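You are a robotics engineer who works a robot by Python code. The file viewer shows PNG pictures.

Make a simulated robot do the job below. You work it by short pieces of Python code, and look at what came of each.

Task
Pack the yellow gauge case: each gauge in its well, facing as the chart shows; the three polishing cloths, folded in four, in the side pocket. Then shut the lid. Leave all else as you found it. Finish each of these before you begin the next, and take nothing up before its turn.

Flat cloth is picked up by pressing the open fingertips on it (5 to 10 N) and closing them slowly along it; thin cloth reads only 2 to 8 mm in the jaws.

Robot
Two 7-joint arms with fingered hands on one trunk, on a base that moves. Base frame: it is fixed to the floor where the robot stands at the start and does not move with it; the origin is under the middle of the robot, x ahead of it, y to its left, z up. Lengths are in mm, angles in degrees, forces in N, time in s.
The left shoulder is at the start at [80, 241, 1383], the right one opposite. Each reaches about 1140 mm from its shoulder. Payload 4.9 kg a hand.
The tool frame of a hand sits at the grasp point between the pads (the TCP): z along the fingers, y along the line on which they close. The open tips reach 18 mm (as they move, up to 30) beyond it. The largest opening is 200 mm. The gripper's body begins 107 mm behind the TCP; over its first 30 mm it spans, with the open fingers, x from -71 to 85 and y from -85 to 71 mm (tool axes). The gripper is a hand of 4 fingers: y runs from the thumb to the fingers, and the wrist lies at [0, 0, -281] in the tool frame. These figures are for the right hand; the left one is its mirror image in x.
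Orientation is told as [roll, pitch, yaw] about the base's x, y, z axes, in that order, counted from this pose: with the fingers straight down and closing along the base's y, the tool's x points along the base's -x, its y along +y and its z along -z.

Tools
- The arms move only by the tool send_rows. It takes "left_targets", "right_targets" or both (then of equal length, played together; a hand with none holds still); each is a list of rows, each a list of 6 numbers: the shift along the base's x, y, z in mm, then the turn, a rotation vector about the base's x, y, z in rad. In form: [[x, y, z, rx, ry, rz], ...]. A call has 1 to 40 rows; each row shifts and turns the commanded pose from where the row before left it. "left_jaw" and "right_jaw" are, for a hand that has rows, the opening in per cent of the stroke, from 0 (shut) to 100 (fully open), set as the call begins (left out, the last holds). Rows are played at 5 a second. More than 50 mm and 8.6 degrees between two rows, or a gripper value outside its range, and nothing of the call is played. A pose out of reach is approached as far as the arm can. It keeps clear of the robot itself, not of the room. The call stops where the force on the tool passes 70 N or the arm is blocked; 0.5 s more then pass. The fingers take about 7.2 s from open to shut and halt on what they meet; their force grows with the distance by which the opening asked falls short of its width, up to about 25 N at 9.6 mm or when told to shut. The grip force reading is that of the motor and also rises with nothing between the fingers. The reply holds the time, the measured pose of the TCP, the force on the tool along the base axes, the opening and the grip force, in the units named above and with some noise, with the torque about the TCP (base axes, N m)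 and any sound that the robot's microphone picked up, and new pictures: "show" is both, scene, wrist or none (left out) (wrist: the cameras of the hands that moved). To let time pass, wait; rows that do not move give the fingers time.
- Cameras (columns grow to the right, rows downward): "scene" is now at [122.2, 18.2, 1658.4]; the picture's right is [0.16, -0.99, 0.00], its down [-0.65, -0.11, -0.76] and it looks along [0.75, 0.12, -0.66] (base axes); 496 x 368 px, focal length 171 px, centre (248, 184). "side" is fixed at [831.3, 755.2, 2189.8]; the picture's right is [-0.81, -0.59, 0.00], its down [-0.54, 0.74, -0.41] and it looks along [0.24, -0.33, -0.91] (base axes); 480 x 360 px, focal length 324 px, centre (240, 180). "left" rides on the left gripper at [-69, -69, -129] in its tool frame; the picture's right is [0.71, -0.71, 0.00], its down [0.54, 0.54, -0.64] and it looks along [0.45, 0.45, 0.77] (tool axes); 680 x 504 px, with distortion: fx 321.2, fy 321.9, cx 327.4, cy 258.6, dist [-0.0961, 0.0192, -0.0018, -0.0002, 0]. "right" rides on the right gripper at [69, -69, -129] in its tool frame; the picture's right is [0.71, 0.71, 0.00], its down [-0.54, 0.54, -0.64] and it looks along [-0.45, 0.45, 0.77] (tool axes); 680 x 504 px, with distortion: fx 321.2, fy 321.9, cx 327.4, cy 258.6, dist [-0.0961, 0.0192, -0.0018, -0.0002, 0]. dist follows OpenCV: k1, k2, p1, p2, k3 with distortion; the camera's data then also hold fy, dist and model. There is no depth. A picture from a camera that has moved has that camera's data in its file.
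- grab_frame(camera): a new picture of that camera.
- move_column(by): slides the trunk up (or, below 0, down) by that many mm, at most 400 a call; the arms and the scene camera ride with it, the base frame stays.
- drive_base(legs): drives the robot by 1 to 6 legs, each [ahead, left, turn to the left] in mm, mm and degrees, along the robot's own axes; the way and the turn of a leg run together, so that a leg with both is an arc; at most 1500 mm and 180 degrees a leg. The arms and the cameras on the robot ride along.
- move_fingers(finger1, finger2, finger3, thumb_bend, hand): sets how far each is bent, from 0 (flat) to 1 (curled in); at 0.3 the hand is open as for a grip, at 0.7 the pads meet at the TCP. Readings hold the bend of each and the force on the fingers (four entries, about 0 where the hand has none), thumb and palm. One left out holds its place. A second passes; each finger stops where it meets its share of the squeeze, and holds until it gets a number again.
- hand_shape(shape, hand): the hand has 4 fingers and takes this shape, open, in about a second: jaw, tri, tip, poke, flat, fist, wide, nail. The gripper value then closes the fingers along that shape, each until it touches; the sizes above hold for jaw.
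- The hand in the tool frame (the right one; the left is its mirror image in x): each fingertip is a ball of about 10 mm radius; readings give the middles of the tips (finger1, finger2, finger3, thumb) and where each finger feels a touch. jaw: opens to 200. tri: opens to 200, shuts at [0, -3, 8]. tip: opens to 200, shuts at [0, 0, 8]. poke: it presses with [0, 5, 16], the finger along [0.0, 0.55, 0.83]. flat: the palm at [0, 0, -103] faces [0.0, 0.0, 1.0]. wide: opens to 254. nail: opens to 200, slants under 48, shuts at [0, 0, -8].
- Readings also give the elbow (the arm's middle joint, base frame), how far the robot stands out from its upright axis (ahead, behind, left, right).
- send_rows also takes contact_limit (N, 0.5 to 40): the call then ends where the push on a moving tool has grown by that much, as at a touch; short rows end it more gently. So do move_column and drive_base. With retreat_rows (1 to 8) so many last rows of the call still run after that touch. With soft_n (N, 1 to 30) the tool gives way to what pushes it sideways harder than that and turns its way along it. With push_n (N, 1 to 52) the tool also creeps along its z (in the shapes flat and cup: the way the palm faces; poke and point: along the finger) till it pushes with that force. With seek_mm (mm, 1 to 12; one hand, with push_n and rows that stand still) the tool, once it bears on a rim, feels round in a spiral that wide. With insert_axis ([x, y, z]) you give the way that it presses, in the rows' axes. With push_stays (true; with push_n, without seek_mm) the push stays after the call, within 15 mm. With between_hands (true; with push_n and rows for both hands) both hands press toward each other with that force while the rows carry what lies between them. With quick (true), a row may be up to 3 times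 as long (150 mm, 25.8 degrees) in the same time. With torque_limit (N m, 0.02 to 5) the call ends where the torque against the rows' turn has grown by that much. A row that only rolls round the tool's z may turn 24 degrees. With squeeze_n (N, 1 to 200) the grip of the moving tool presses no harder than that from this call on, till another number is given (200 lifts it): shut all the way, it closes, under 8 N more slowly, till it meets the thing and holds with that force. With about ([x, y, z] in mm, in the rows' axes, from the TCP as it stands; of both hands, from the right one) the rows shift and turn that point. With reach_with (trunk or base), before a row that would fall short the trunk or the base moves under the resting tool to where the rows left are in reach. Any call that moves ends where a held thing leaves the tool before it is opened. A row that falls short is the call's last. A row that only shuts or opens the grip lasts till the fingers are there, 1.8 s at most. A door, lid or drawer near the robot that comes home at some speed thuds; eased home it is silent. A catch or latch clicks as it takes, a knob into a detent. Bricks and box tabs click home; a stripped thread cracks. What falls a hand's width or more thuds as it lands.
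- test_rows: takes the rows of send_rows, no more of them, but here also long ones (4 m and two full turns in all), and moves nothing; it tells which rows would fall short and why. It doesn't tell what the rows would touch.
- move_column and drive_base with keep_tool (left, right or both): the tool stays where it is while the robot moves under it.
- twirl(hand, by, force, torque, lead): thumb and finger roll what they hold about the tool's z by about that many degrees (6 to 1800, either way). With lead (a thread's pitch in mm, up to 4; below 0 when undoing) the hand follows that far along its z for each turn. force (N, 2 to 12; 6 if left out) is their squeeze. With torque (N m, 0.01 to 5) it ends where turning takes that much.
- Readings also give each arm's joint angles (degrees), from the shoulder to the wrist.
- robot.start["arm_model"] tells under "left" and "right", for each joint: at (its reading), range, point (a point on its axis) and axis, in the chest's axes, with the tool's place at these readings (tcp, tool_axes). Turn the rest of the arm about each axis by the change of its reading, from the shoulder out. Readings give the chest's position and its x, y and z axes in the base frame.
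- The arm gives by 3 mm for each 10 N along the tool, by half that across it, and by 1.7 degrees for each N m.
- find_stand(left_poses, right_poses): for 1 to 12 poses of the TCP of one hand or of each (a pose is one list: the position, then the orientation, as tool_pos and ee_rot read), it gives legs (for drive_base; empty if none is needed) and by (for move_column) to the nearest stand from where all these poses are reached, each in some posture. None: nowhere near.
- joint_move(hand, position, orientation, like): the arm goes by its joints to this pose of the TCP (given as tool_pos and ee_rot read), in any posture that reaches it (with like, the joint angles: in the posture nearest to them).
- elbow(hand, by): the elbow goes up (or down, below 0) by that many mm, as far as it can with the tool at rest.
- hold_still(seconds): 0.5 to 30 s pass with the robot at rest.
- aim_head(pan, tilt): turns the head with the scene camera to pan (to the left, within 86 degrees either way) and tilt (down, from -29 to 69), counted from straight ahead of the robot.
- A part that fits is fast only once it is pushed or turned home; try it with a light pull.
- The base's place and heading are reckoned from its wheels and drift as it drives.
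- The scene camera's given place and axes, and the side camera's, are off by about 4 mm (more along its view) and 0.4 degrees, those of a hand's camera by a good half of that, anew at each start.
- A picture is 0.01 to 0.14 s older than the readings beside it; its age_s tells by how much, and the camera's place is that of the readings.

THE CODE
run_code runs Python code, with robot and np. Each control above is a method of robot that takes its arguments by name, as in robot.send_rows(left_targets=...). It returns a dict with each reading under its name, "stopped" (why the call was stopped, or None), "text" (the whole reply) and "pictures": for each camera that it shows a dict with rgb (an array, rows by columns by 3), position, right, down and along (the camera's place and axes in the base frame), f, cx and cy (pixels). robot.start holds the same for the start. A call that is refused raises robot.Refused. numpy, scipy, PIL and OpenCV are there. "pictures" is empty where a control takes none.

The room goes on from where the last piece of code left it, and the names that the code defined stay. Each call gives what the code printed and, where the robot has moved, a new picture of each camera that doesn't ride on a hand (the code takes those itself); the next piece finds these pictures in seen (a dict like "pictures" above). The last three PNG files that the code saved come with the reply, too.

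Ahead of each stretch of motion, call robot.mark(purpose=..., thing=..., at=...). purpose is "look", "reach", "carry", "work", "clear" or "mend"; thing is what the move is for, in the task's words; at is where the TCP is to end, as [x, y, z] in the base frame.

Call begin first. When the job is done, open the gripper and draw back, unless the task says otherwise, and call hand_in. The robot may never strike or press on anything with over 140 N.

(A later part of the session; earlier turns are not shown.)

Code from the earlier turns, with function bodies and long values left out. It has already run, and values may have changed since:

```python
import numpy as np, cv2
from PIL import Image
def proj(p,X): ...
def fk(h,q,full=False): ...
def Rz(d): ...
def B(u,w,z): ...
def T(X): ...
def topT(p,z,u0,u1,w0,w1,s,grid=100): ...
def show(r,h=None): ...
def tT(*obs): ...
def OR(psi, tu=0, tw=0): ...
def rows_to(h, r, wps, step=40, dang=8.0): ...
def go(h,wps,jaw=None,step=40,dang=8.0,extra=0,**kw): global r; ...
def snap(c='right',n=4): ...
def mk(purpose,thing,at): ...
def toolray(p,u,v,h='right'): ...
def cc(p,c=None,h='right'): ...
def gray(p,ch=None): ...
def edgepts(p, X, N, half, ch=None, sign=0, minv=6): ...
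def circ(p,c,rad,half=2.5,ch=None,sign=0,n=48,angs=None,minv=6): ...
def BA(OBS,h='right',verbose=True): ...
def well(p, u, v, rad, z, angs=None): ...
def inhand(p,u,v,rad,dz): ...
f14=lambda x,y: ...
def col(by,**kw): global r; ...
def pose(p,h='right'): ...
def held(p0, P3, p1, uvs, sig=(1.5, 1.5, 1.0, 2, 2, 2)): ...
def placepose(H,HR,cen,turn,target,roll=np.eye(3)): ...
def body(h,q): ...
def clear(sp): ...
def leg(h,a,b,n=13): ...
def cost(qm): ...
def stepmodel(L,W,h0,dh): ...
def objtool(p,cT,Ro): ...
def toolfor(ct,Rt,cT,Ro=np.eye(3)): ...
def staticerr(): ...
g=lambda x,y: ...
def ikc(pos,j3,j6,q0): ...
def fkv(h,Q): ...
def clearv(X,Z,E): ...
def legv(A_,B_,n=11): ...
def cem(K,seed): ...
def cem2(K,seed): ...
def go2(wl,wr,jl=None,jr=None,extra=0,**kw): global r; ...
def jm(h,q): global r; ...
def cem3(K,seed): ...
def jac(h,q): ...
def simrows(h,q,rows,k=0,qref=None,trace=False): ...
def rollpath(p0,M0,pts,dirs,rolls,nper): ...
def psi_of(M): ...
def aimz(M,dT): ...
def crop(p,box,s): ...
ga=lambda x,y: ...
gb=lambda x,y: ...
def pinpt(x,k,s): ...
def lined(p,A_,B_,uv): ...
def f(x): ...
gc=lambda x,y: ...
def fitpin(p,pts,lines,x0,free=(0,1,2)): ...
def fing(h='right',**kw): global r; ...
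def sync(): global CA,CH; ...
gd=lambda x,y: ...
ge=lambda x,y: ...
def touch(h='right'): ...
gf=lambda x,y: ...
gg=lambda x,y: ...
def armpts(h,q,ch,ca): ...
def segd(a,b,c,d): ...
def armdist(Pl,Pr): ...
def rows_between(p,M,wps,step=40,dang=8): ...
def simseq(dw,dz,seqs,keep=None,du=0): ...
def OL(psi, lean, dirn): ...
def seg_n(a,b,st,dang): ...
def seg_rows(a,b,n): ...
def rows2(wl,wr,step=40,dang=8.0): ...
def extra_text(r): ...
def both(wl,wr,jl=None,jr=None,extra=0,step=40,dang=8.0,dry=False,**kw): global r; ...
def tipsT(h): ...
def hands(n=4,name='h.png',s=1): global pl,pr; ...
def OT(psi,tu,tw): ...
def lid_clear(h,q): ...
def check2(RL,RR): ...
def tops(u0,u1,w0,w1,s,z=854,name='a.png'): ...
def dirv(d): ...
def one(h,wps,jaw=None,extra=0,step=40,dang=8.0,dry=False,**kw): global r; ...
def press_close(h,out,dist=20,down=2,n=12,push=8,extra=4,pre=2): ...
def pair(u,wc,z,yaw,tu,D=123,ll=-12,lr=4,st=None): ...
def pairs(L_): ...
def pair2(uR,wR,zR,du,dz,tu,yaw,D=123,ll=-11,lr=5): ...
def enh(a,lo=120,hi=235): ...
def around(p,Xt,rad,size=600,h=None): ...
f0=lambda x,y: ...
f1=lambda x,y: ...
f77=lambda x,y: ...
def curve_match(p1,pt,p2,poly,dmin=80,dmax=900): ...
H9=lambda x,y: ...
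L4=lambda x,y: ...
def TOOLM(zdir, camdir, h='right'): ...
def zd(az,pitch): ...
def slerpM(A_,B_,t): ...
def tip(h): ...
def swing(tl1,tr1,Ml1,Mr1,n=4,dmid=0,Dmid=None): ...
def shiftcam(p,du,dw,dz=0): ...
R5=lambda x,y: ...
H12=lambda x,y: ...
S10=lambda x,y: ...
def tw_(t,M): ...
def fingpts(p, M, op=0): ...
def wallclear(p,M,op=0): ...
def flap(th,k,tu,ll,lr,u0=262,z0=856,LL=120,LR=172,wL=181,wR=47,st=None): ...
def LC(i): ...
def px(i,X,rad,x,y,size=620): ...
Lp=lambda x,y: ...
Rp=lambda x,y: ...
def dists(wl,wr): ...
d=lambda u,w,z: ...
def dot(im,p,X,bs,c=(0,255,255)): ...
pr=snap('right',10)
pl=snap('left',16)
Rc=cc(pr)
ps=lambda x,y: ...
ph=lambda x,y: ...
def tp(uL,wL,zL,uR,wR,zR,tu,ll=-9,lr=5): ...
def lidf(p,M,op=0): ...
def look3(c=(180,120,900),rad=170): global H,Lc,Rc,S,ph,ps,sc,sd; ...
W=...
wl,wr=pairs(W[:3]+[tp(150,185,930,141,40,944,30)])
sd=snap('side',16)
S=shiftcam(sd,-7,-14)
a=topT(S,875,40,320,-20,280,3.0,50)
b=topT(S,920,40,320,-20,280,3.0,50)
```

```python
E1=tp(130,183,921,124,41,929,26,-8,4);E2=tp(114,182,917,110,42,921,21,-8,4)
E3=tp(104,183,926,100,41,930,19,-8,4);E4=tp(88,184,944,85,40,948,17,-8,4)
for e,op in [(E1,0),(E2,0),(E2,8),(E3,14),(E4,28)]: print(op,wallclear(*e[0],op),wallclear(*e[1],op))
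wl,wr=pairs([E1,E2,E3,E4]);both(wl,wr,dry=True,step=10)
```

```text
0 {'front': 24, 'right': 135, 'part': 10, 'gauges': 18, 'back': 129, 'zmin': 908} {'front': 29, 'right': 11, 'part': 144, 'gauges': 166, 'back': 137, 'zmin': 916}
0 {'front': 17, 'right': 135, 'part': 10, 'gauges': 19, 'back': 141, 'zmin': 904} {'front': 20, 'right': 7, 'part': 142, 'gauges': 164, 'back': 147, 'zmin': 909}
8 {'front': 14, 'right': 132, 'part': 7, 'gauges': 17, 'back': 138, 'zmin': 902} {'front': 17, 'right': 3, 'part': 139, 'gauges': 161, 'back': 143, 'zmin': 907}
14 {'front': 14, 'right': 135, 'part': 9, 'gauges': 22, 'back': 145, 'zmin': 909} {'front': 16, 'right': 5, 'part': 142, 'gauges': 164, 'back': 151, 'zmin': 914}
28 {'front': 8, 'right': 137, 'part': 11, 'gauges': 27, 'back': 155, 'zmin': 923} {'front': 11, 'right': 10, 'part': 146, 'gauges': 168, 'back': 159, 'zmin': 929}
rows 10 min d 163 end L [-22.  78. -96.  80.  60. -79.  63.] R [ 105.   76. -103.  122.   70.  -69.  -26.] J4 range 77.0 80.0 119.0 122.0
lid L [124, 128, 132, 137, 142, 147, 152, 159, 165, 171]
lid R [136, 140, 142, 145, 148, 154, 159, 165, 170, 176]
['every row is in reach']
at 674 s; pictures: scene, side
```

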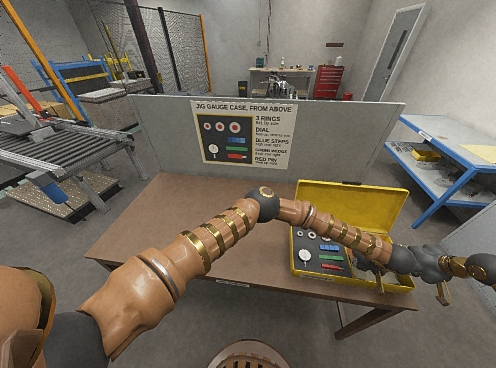

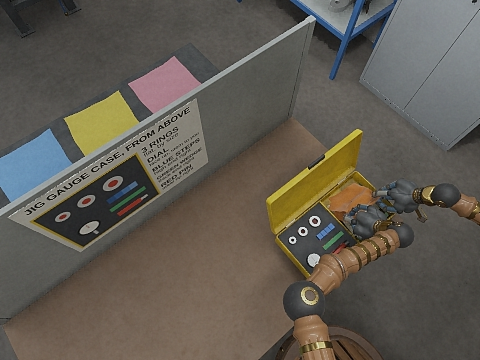

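```python
wl,wr=pairs([E1,E2])
mk('carry','orange polishing cloth',wr[-1][0])
both(wl,wr,step=9,extra=1)
look3((180,120,890),170)
sd=snap('side',16);S=shiftcam(sd,-7,-14)
a=topT(S,875,40,320,-20,280,2.6,50);b=topT(S,920,40,320,-20,280,2.6,50)
Image.fromarray(np.hstack([a,b])).save('a.png')
```

```text
t 675.8 stopped None
left T [108.9 183.7 925.8] rot [20.6, 8.7, -147.8] F [1.0, 1.2, -0.3] open 5.9 grip 25.0 q [-23.1, 76.3, -97.9, 77.0, 55.3, -76.9, 62.7]
right T [105.1  41.9 930. ] rot [18.1, -11.9, -61.4] F [1.7, -1.7, -0.5] open 0.0 grip 25.1 q [104.7, 72.4, -105.0, 119.6, 64.3, -64.7, -27.0]
   left ff [0.0, 0.1, 0.0, 0.1, 0.0, 0.0] tips [[-17.8, -0.9, 5.0], [-0.3, 13.2, 6.7], [14.1, 2.4, 8.3], [0.2, -6.2, 8.0]]
   right ff [0.1, 0.1, 0.0, 0.0, 0.0, 0.0] tips [[12.7, 1.4, 7.6], [-0.4, 14.7, 8.8], [-10.1, 0.1, 12.6], [-0.4, -7.3, 11.0]]
at 676 s; pictures: scene, side, h.png, a.png
```

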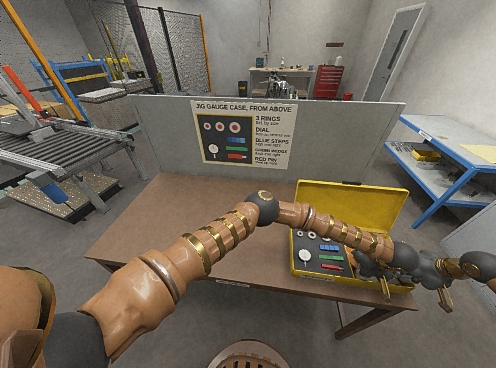

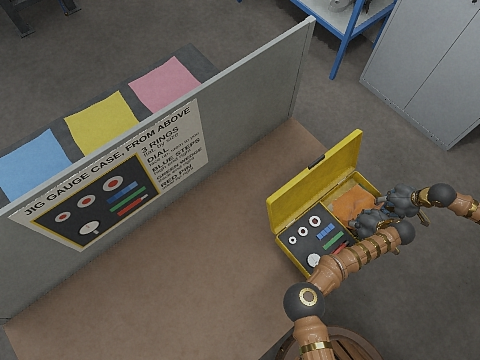

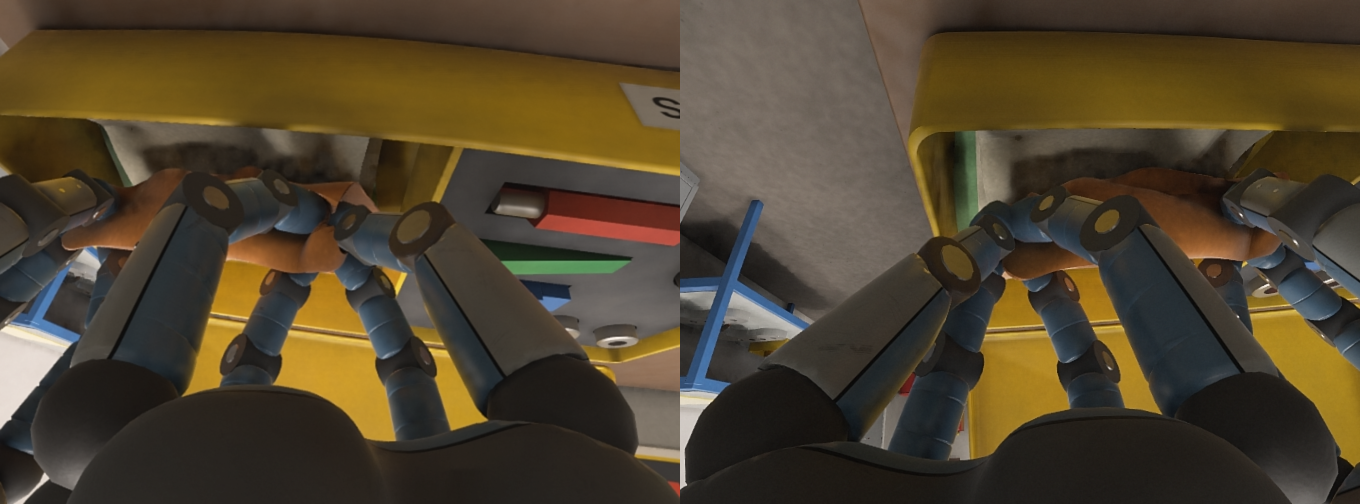

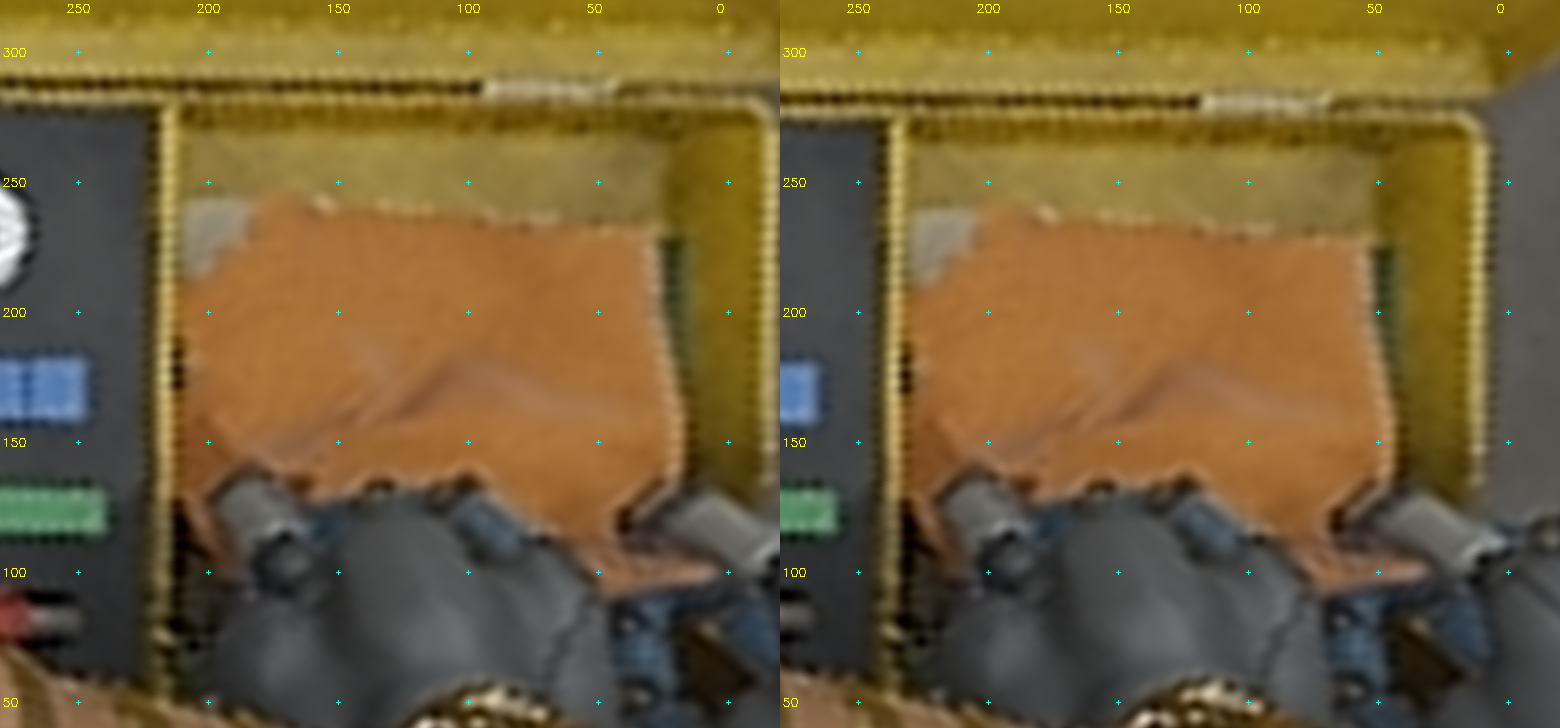

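```python
wl,wr=pairs([E3,E4])
mk('clear','orange polishing cloth',wr[-1][0])
both(wl,wr,jl=28,jr=28,step=4,extra=1)
look3((150,120,890),170)
```

```text
t 678.5 stopped None
left T [ 83.8 186.  953. ] rot [17.9, 6.4, -148.7] F [0.9, -0.5, -1.7] open 56.3 grip 0.0 q [-22.2, 77.8, -95.9, 80.5, 59.6, -79.2, 62.6]
right T [ 81.3  40.2 957. ] rot [14.9, -9.0, -60.6] F [0.5, -1.0, -0.3] open 57.3 grip 0.1 q [104.7, 76.6, -103.2, 121.7, 69.7, -68.8, -26.2]
   left ff [0.0, 0.0, 0.1, 0.1, 0.0, 0.1] tips [[-37.8, -0.4, 8.8], [-0.2, 37.7, 8.4], [37.9, 0.2, 8.0], [0.5, -38.3, 8.2]]
   right ff [0.0, 0.0, 0.0, 0.0, 0.0, 0.1] tips [[37.2, -0.3, 7.7], [-0.4, 38.8, 8.1], [-38.7, -0.4, 8.1], [0.2, -37.5, 8.0]]
at 678 s; pictures: scene, side, h.png, a.png
```

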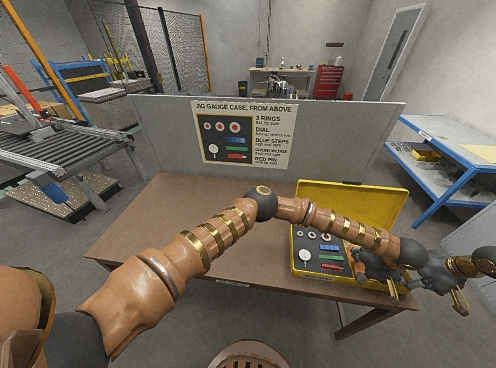

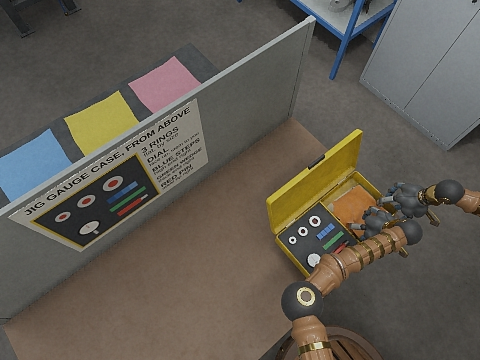

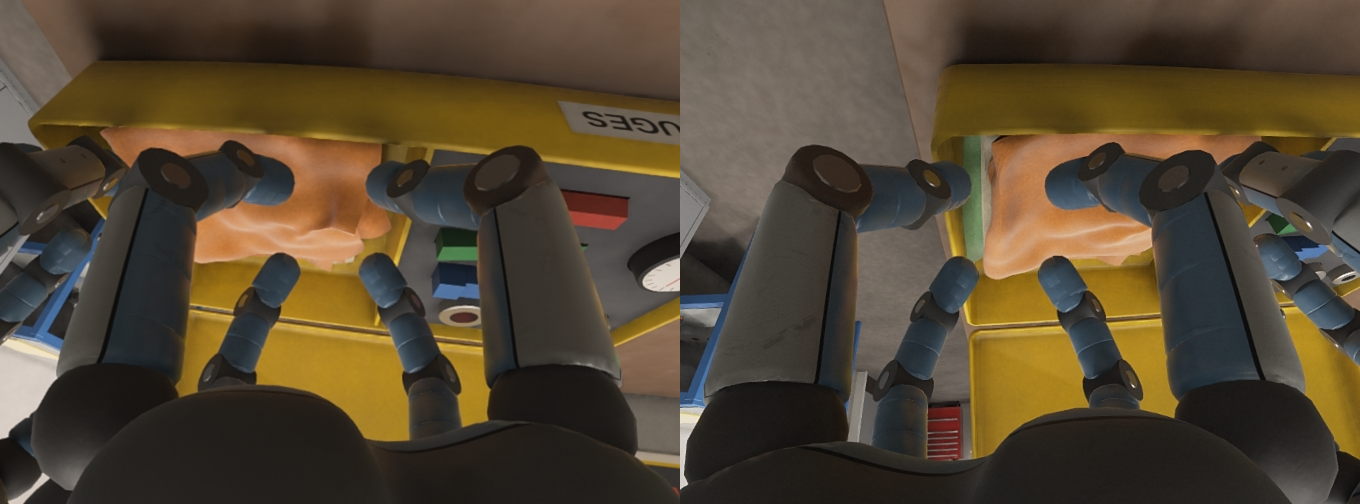

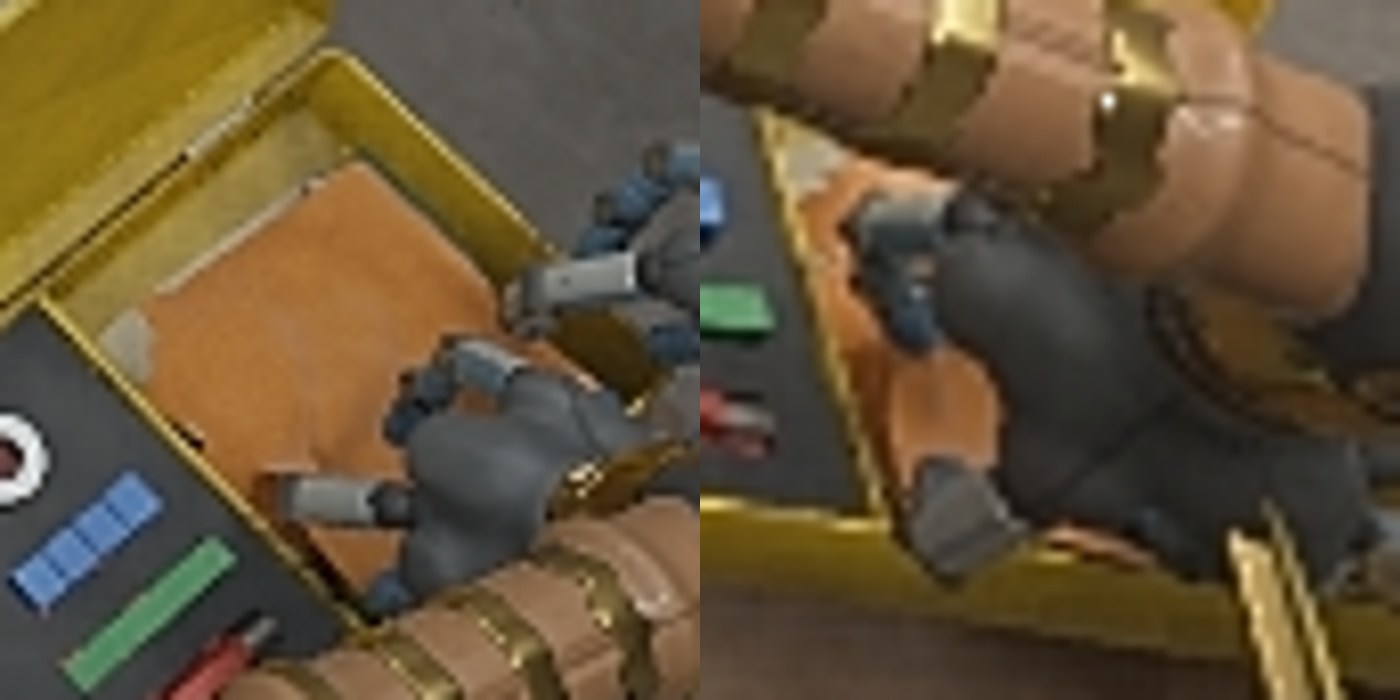

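```python
L1=(B(80,215,1010),OR(-135,16,-8));R1=(B(78,38,1010),OR(-45,16,4))
L2=(B(85,340,1080),OR(-135,14,-6));R2=(B(82,40,1070),OR(-45,14,4))
L3=(B(100,490,1100),OR(-135,14,-6));R3=(B(90,45,1110),OR(-45,14,4))
both([L1,L2,L3],[R1,R2,R3],dry=True,step=32)
```

```text
rows 13 min d 178 end L [ 17.  86. -89. 125.  72. -91.  62.] R [101.  88. -88. 124.  87. -79. -23.] J4 range 83.0 125.0 123.0 124.0
lid L [178, 184, 193, 196, 198, 202, 205, 207, 205, 204, 202, 200, 199]
lid R [180, 186, 193, 196, 198, 201, 204, 206, 207, 207, 208, 209, 210]
['every row is in reach']
at 678 s; pictures: scene, side
```

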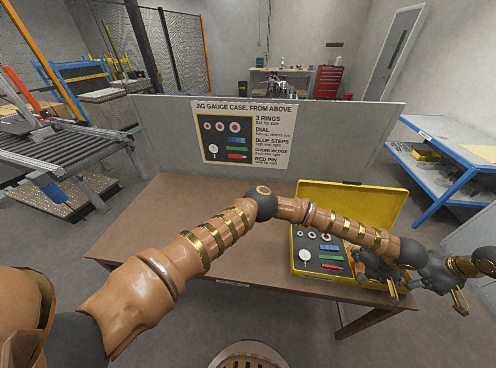

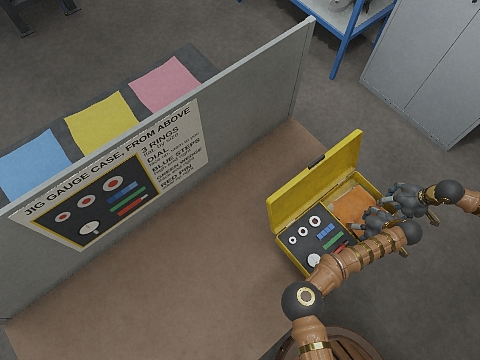

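```python
mk('clear','orange polishing cloth',R3[0])
both([L1,L2,L3],[R1,R2,R3],step=34)
look3((160,120,890),160)
sd=snap('side',16);S=shiftcam(sd,-7,-14)
Image.fromarray(np.hstack([topT(S,880,20,320,-20,280,2.4,50),topT(Rc,880,20,320,-20,280,2.4,50)])).save('b.png')
```

```text
t 681.8 stopped None
left T [  98.5  491.4 1100.8] rot [14.2, 5.4, -148.5] F [0.8, 0.4, -0.2] open 56.3 grip 0.0 q [17.1, 86.5, -89.3, 124.7, 72.2, -91.0, 62.9]
right T [  88.7   46.7 1111.1] rot [12.9, -7.2, -60.1] F [-0.4, -0.3, -2.0] open 57.3 grip 0.1 q [101.3, 86.9, -87.8, 124.0, 86.9, -78.7, -23.1]
   left ff [0.0, 0.0, 0.1, 0.0, 0.0, 0.0] tips [[-37.8, -0.4, 8.8], [-0.2, 37.7, 8.4], [37.9, 0.2, 8.0], [0.5, -38.3, 8.2]]
   right ff [0.1, 0.1, 0.0, 0.2, 0.0, 0.0] tips [[37.2, -0.3, 7.7], [-0.4, 38.8, 8.1], [-38.7, -0.4, 8.1], [0.2, -37.5, 8.0]]
at 682 s; pictures: scene, side, h.png, a.png, b.png
```

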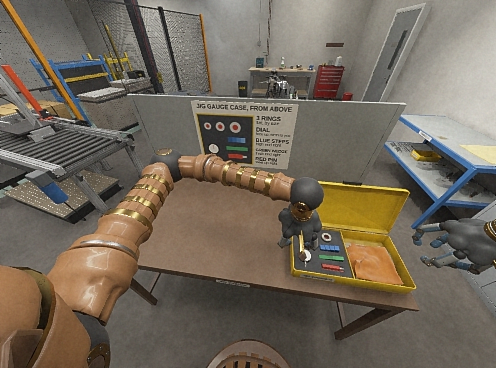

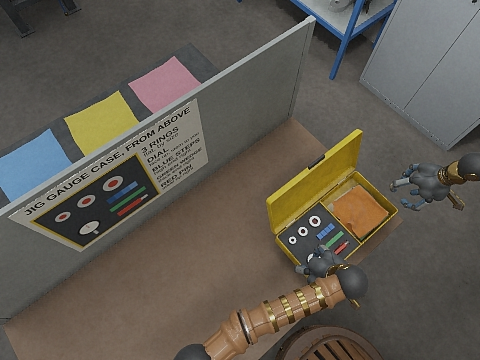

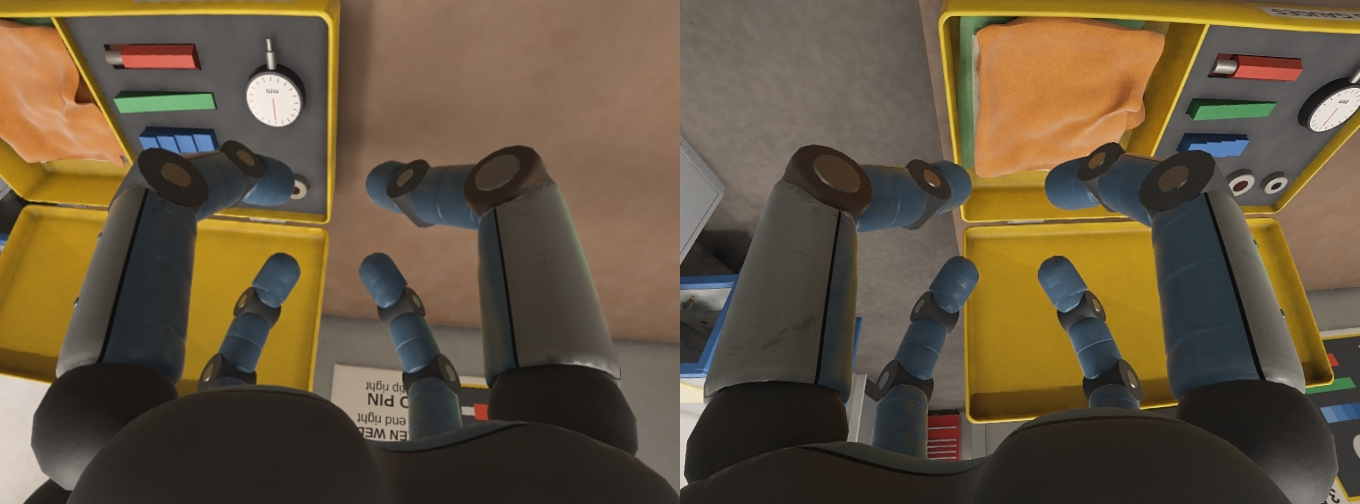

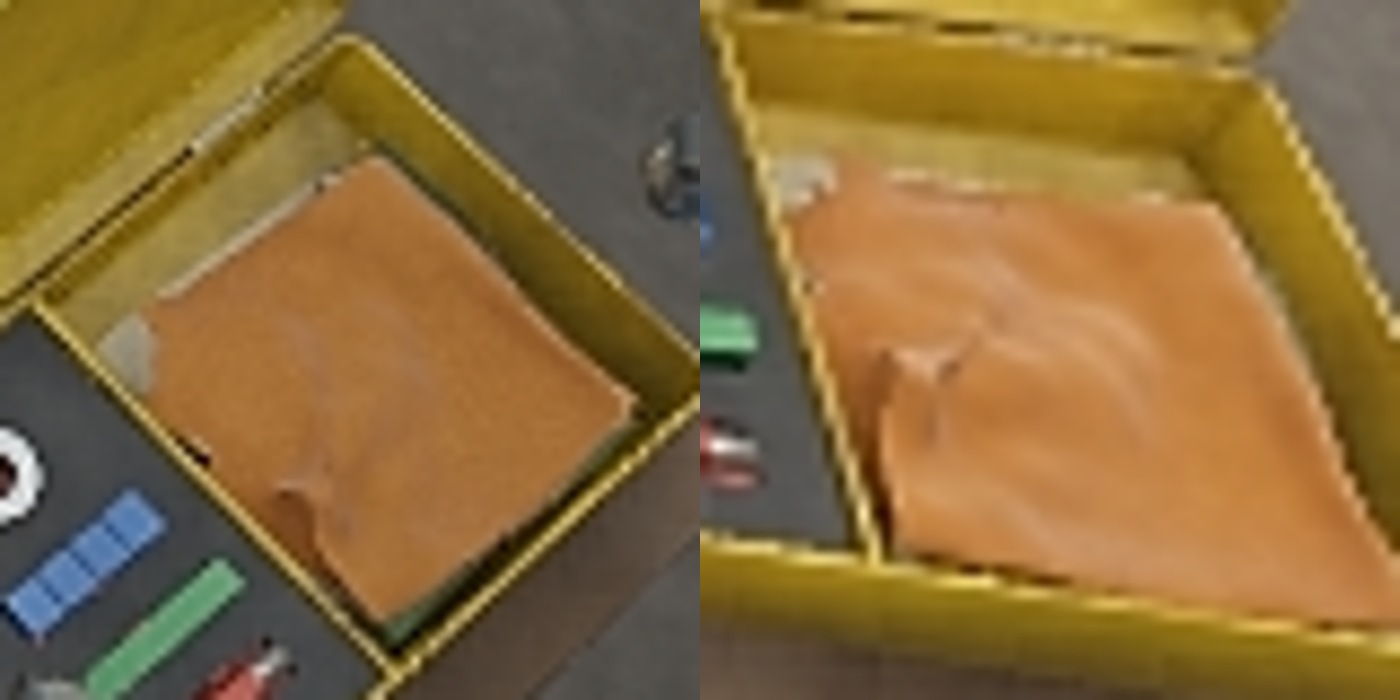

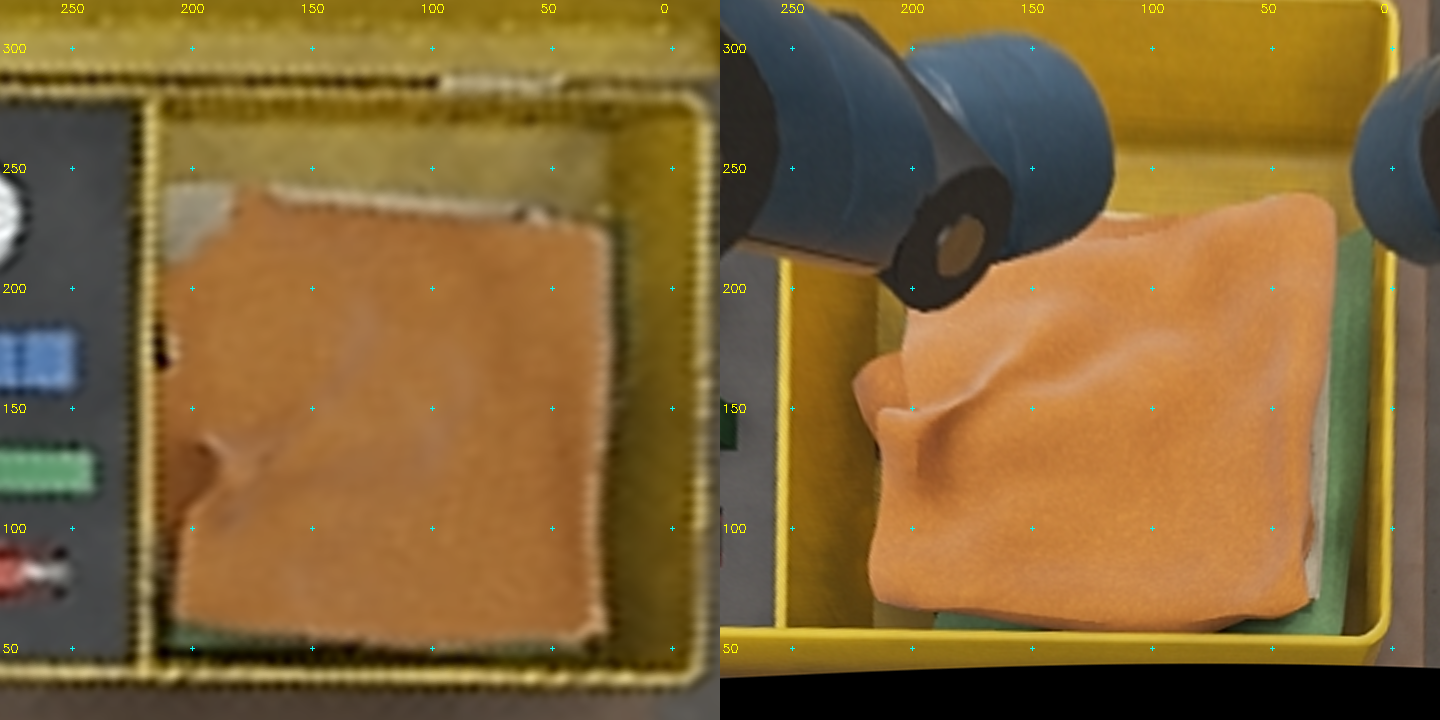

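```python
hands(8,'h.png');Lc=cc(pl,h='left');Rc=cc(pr)
Image.fromarray(np.hstack([crop(pl,(0,0,180,220),4),crop(pr,(260,0,520,220),4)])).save('a.png')
print(T(np.array(S['position'])),T(np.array(Lc['position'])),T(np.array(Rc['position'])))
```

```text
[ 122.48153213  793.77859766 2189.8       ] [ -27.03506064  502.97865312 1201.5       ] [ -37.6182148    38.18257046 1211.60901285]
at 682 s; pictures: h.png, a.png
```

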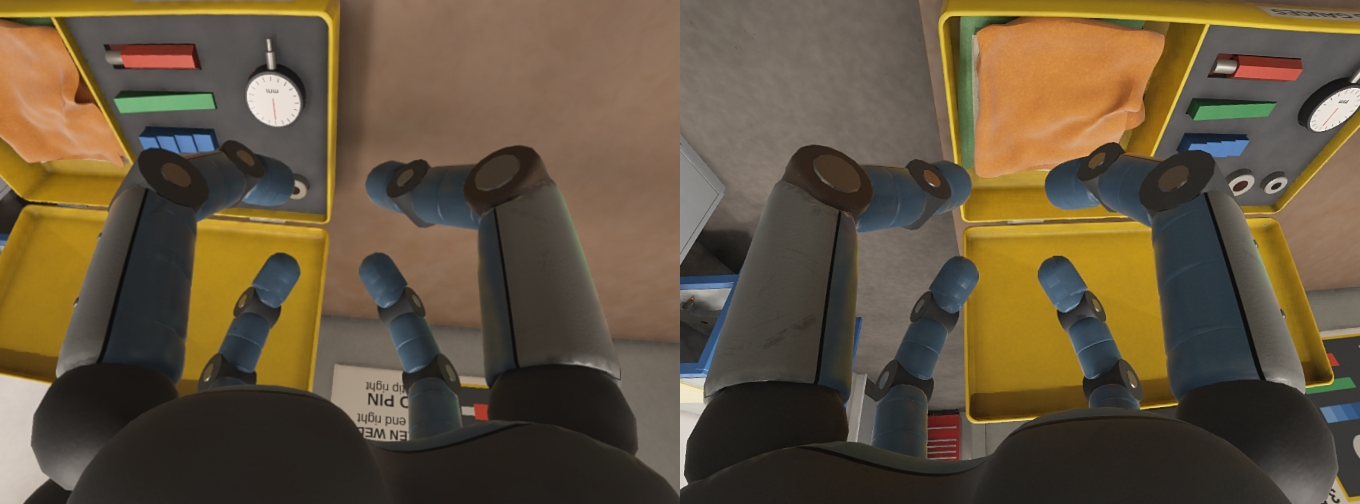

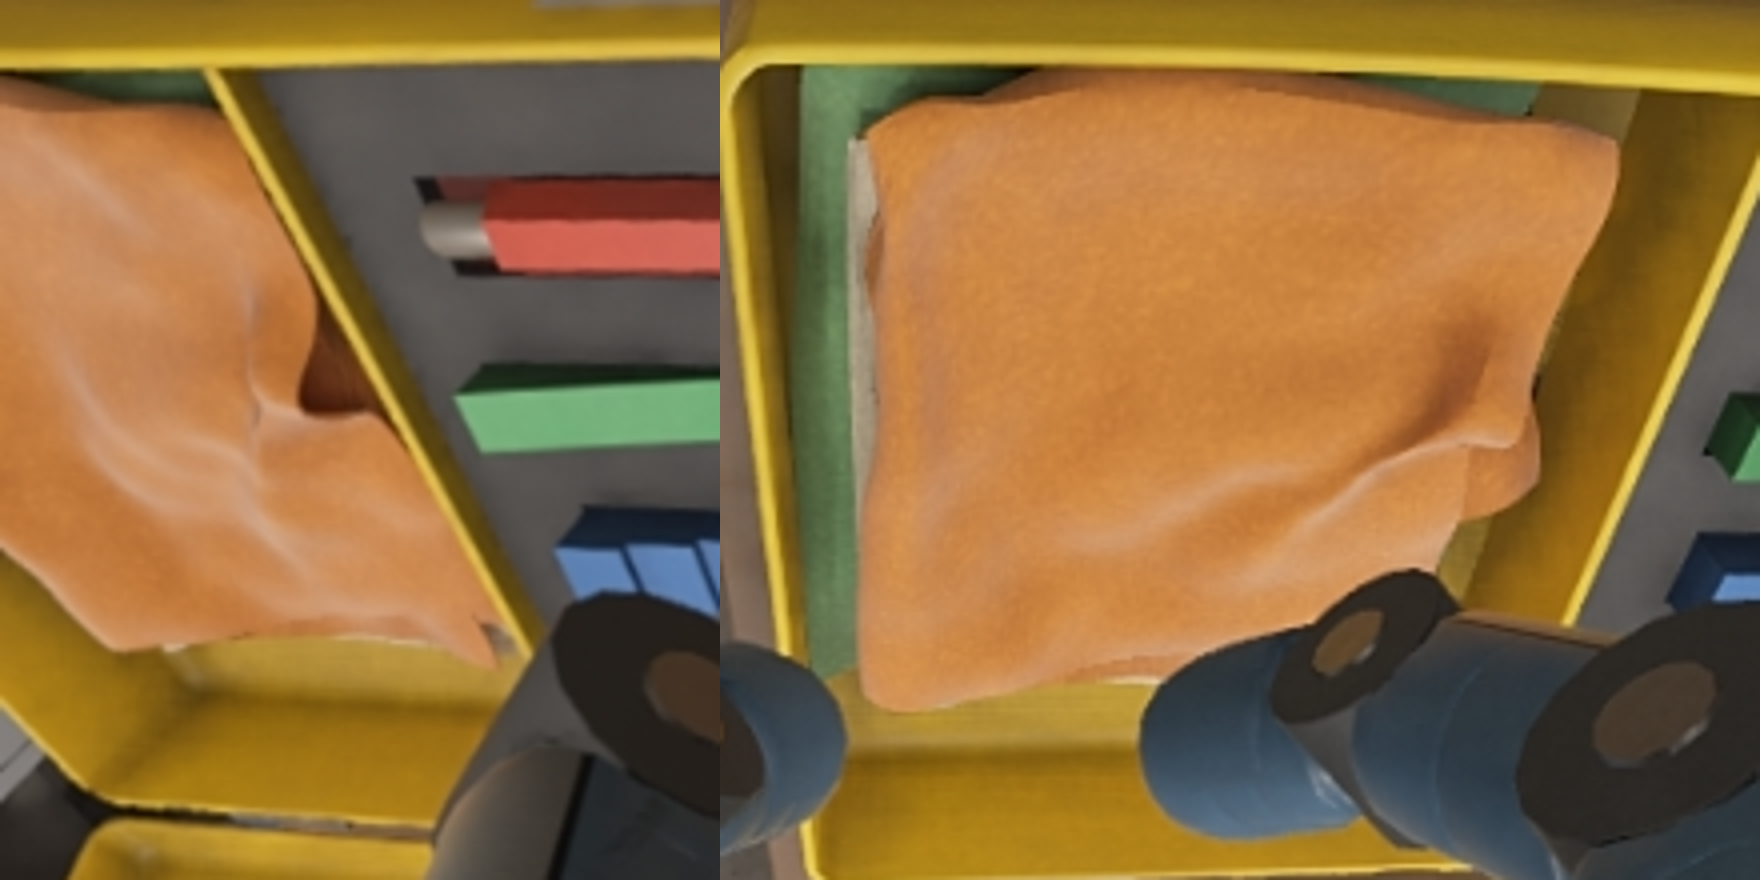

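```python
fl=lambda x,y:(x/4-0.5,y/4-0.5);fr=lambda x,y:(260+(x-720)/4-0.5,y/4-0.5)
print('pucker',tT((Lc,*fl(300,405)),(Rc,*fr(1517,443))))
print('back-right',tT((Lc,*fl(115,648)),(Rc,*fr(880,705))))
print('front-left',tT((Rc,*fr(1617,150)),(S,*proj(S,B(62,205,880)))))
print('front-right',tT((Rc,*fr(872,130)),(S,*proj(S,B(56,27,880)))))
print('back-right S',tT((Rc,*fr(880,705)),(S,*proj(S,B(224,28,880)))))
print('pucker S',tT((Rc,*fr(1517,443)),(S,*proj(S,B(130,187,880)))))
```

```text
pucker (array([130.3, 197.9, 909.3]), [1.2, 1.2])
back-right (array([233.4,  28.5, 883.5]), [0.6, 0.6])
front-left (array([ 64.9, 209.1, 891.5]), [2.7, 2.7])
front-right (array([ 59.3,  37.3, 900.8]), [2.8, 2.8])
back-right S (array([224.9,  30.8, 889.7]), [2.9, 2.9])
pucker S (array([130.9, 199.3, 908.1]), [1.3, 1.3])
at 682 s; pictures: none, as the robot has not moved
```

```python
sd=snap('side',24);sc=snap('scene',24);S=shiftcam(sd,-7,-14);H=shiftcam(sc,7,0)
Image.fromarray(crop(sd,(255,120,405,290),8)).save('a.png')
Image.fromarray(crop(sc,(280,170,430,300),9)).save('b.png')
Image.fromarray(np.hstack([crop(pl,(0,180,400,440),2),crop(pr,(260,180,680,440),2)])).save('c.png')
```

```text
at 682 s; pictures: a.png, b.png, c.png
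```

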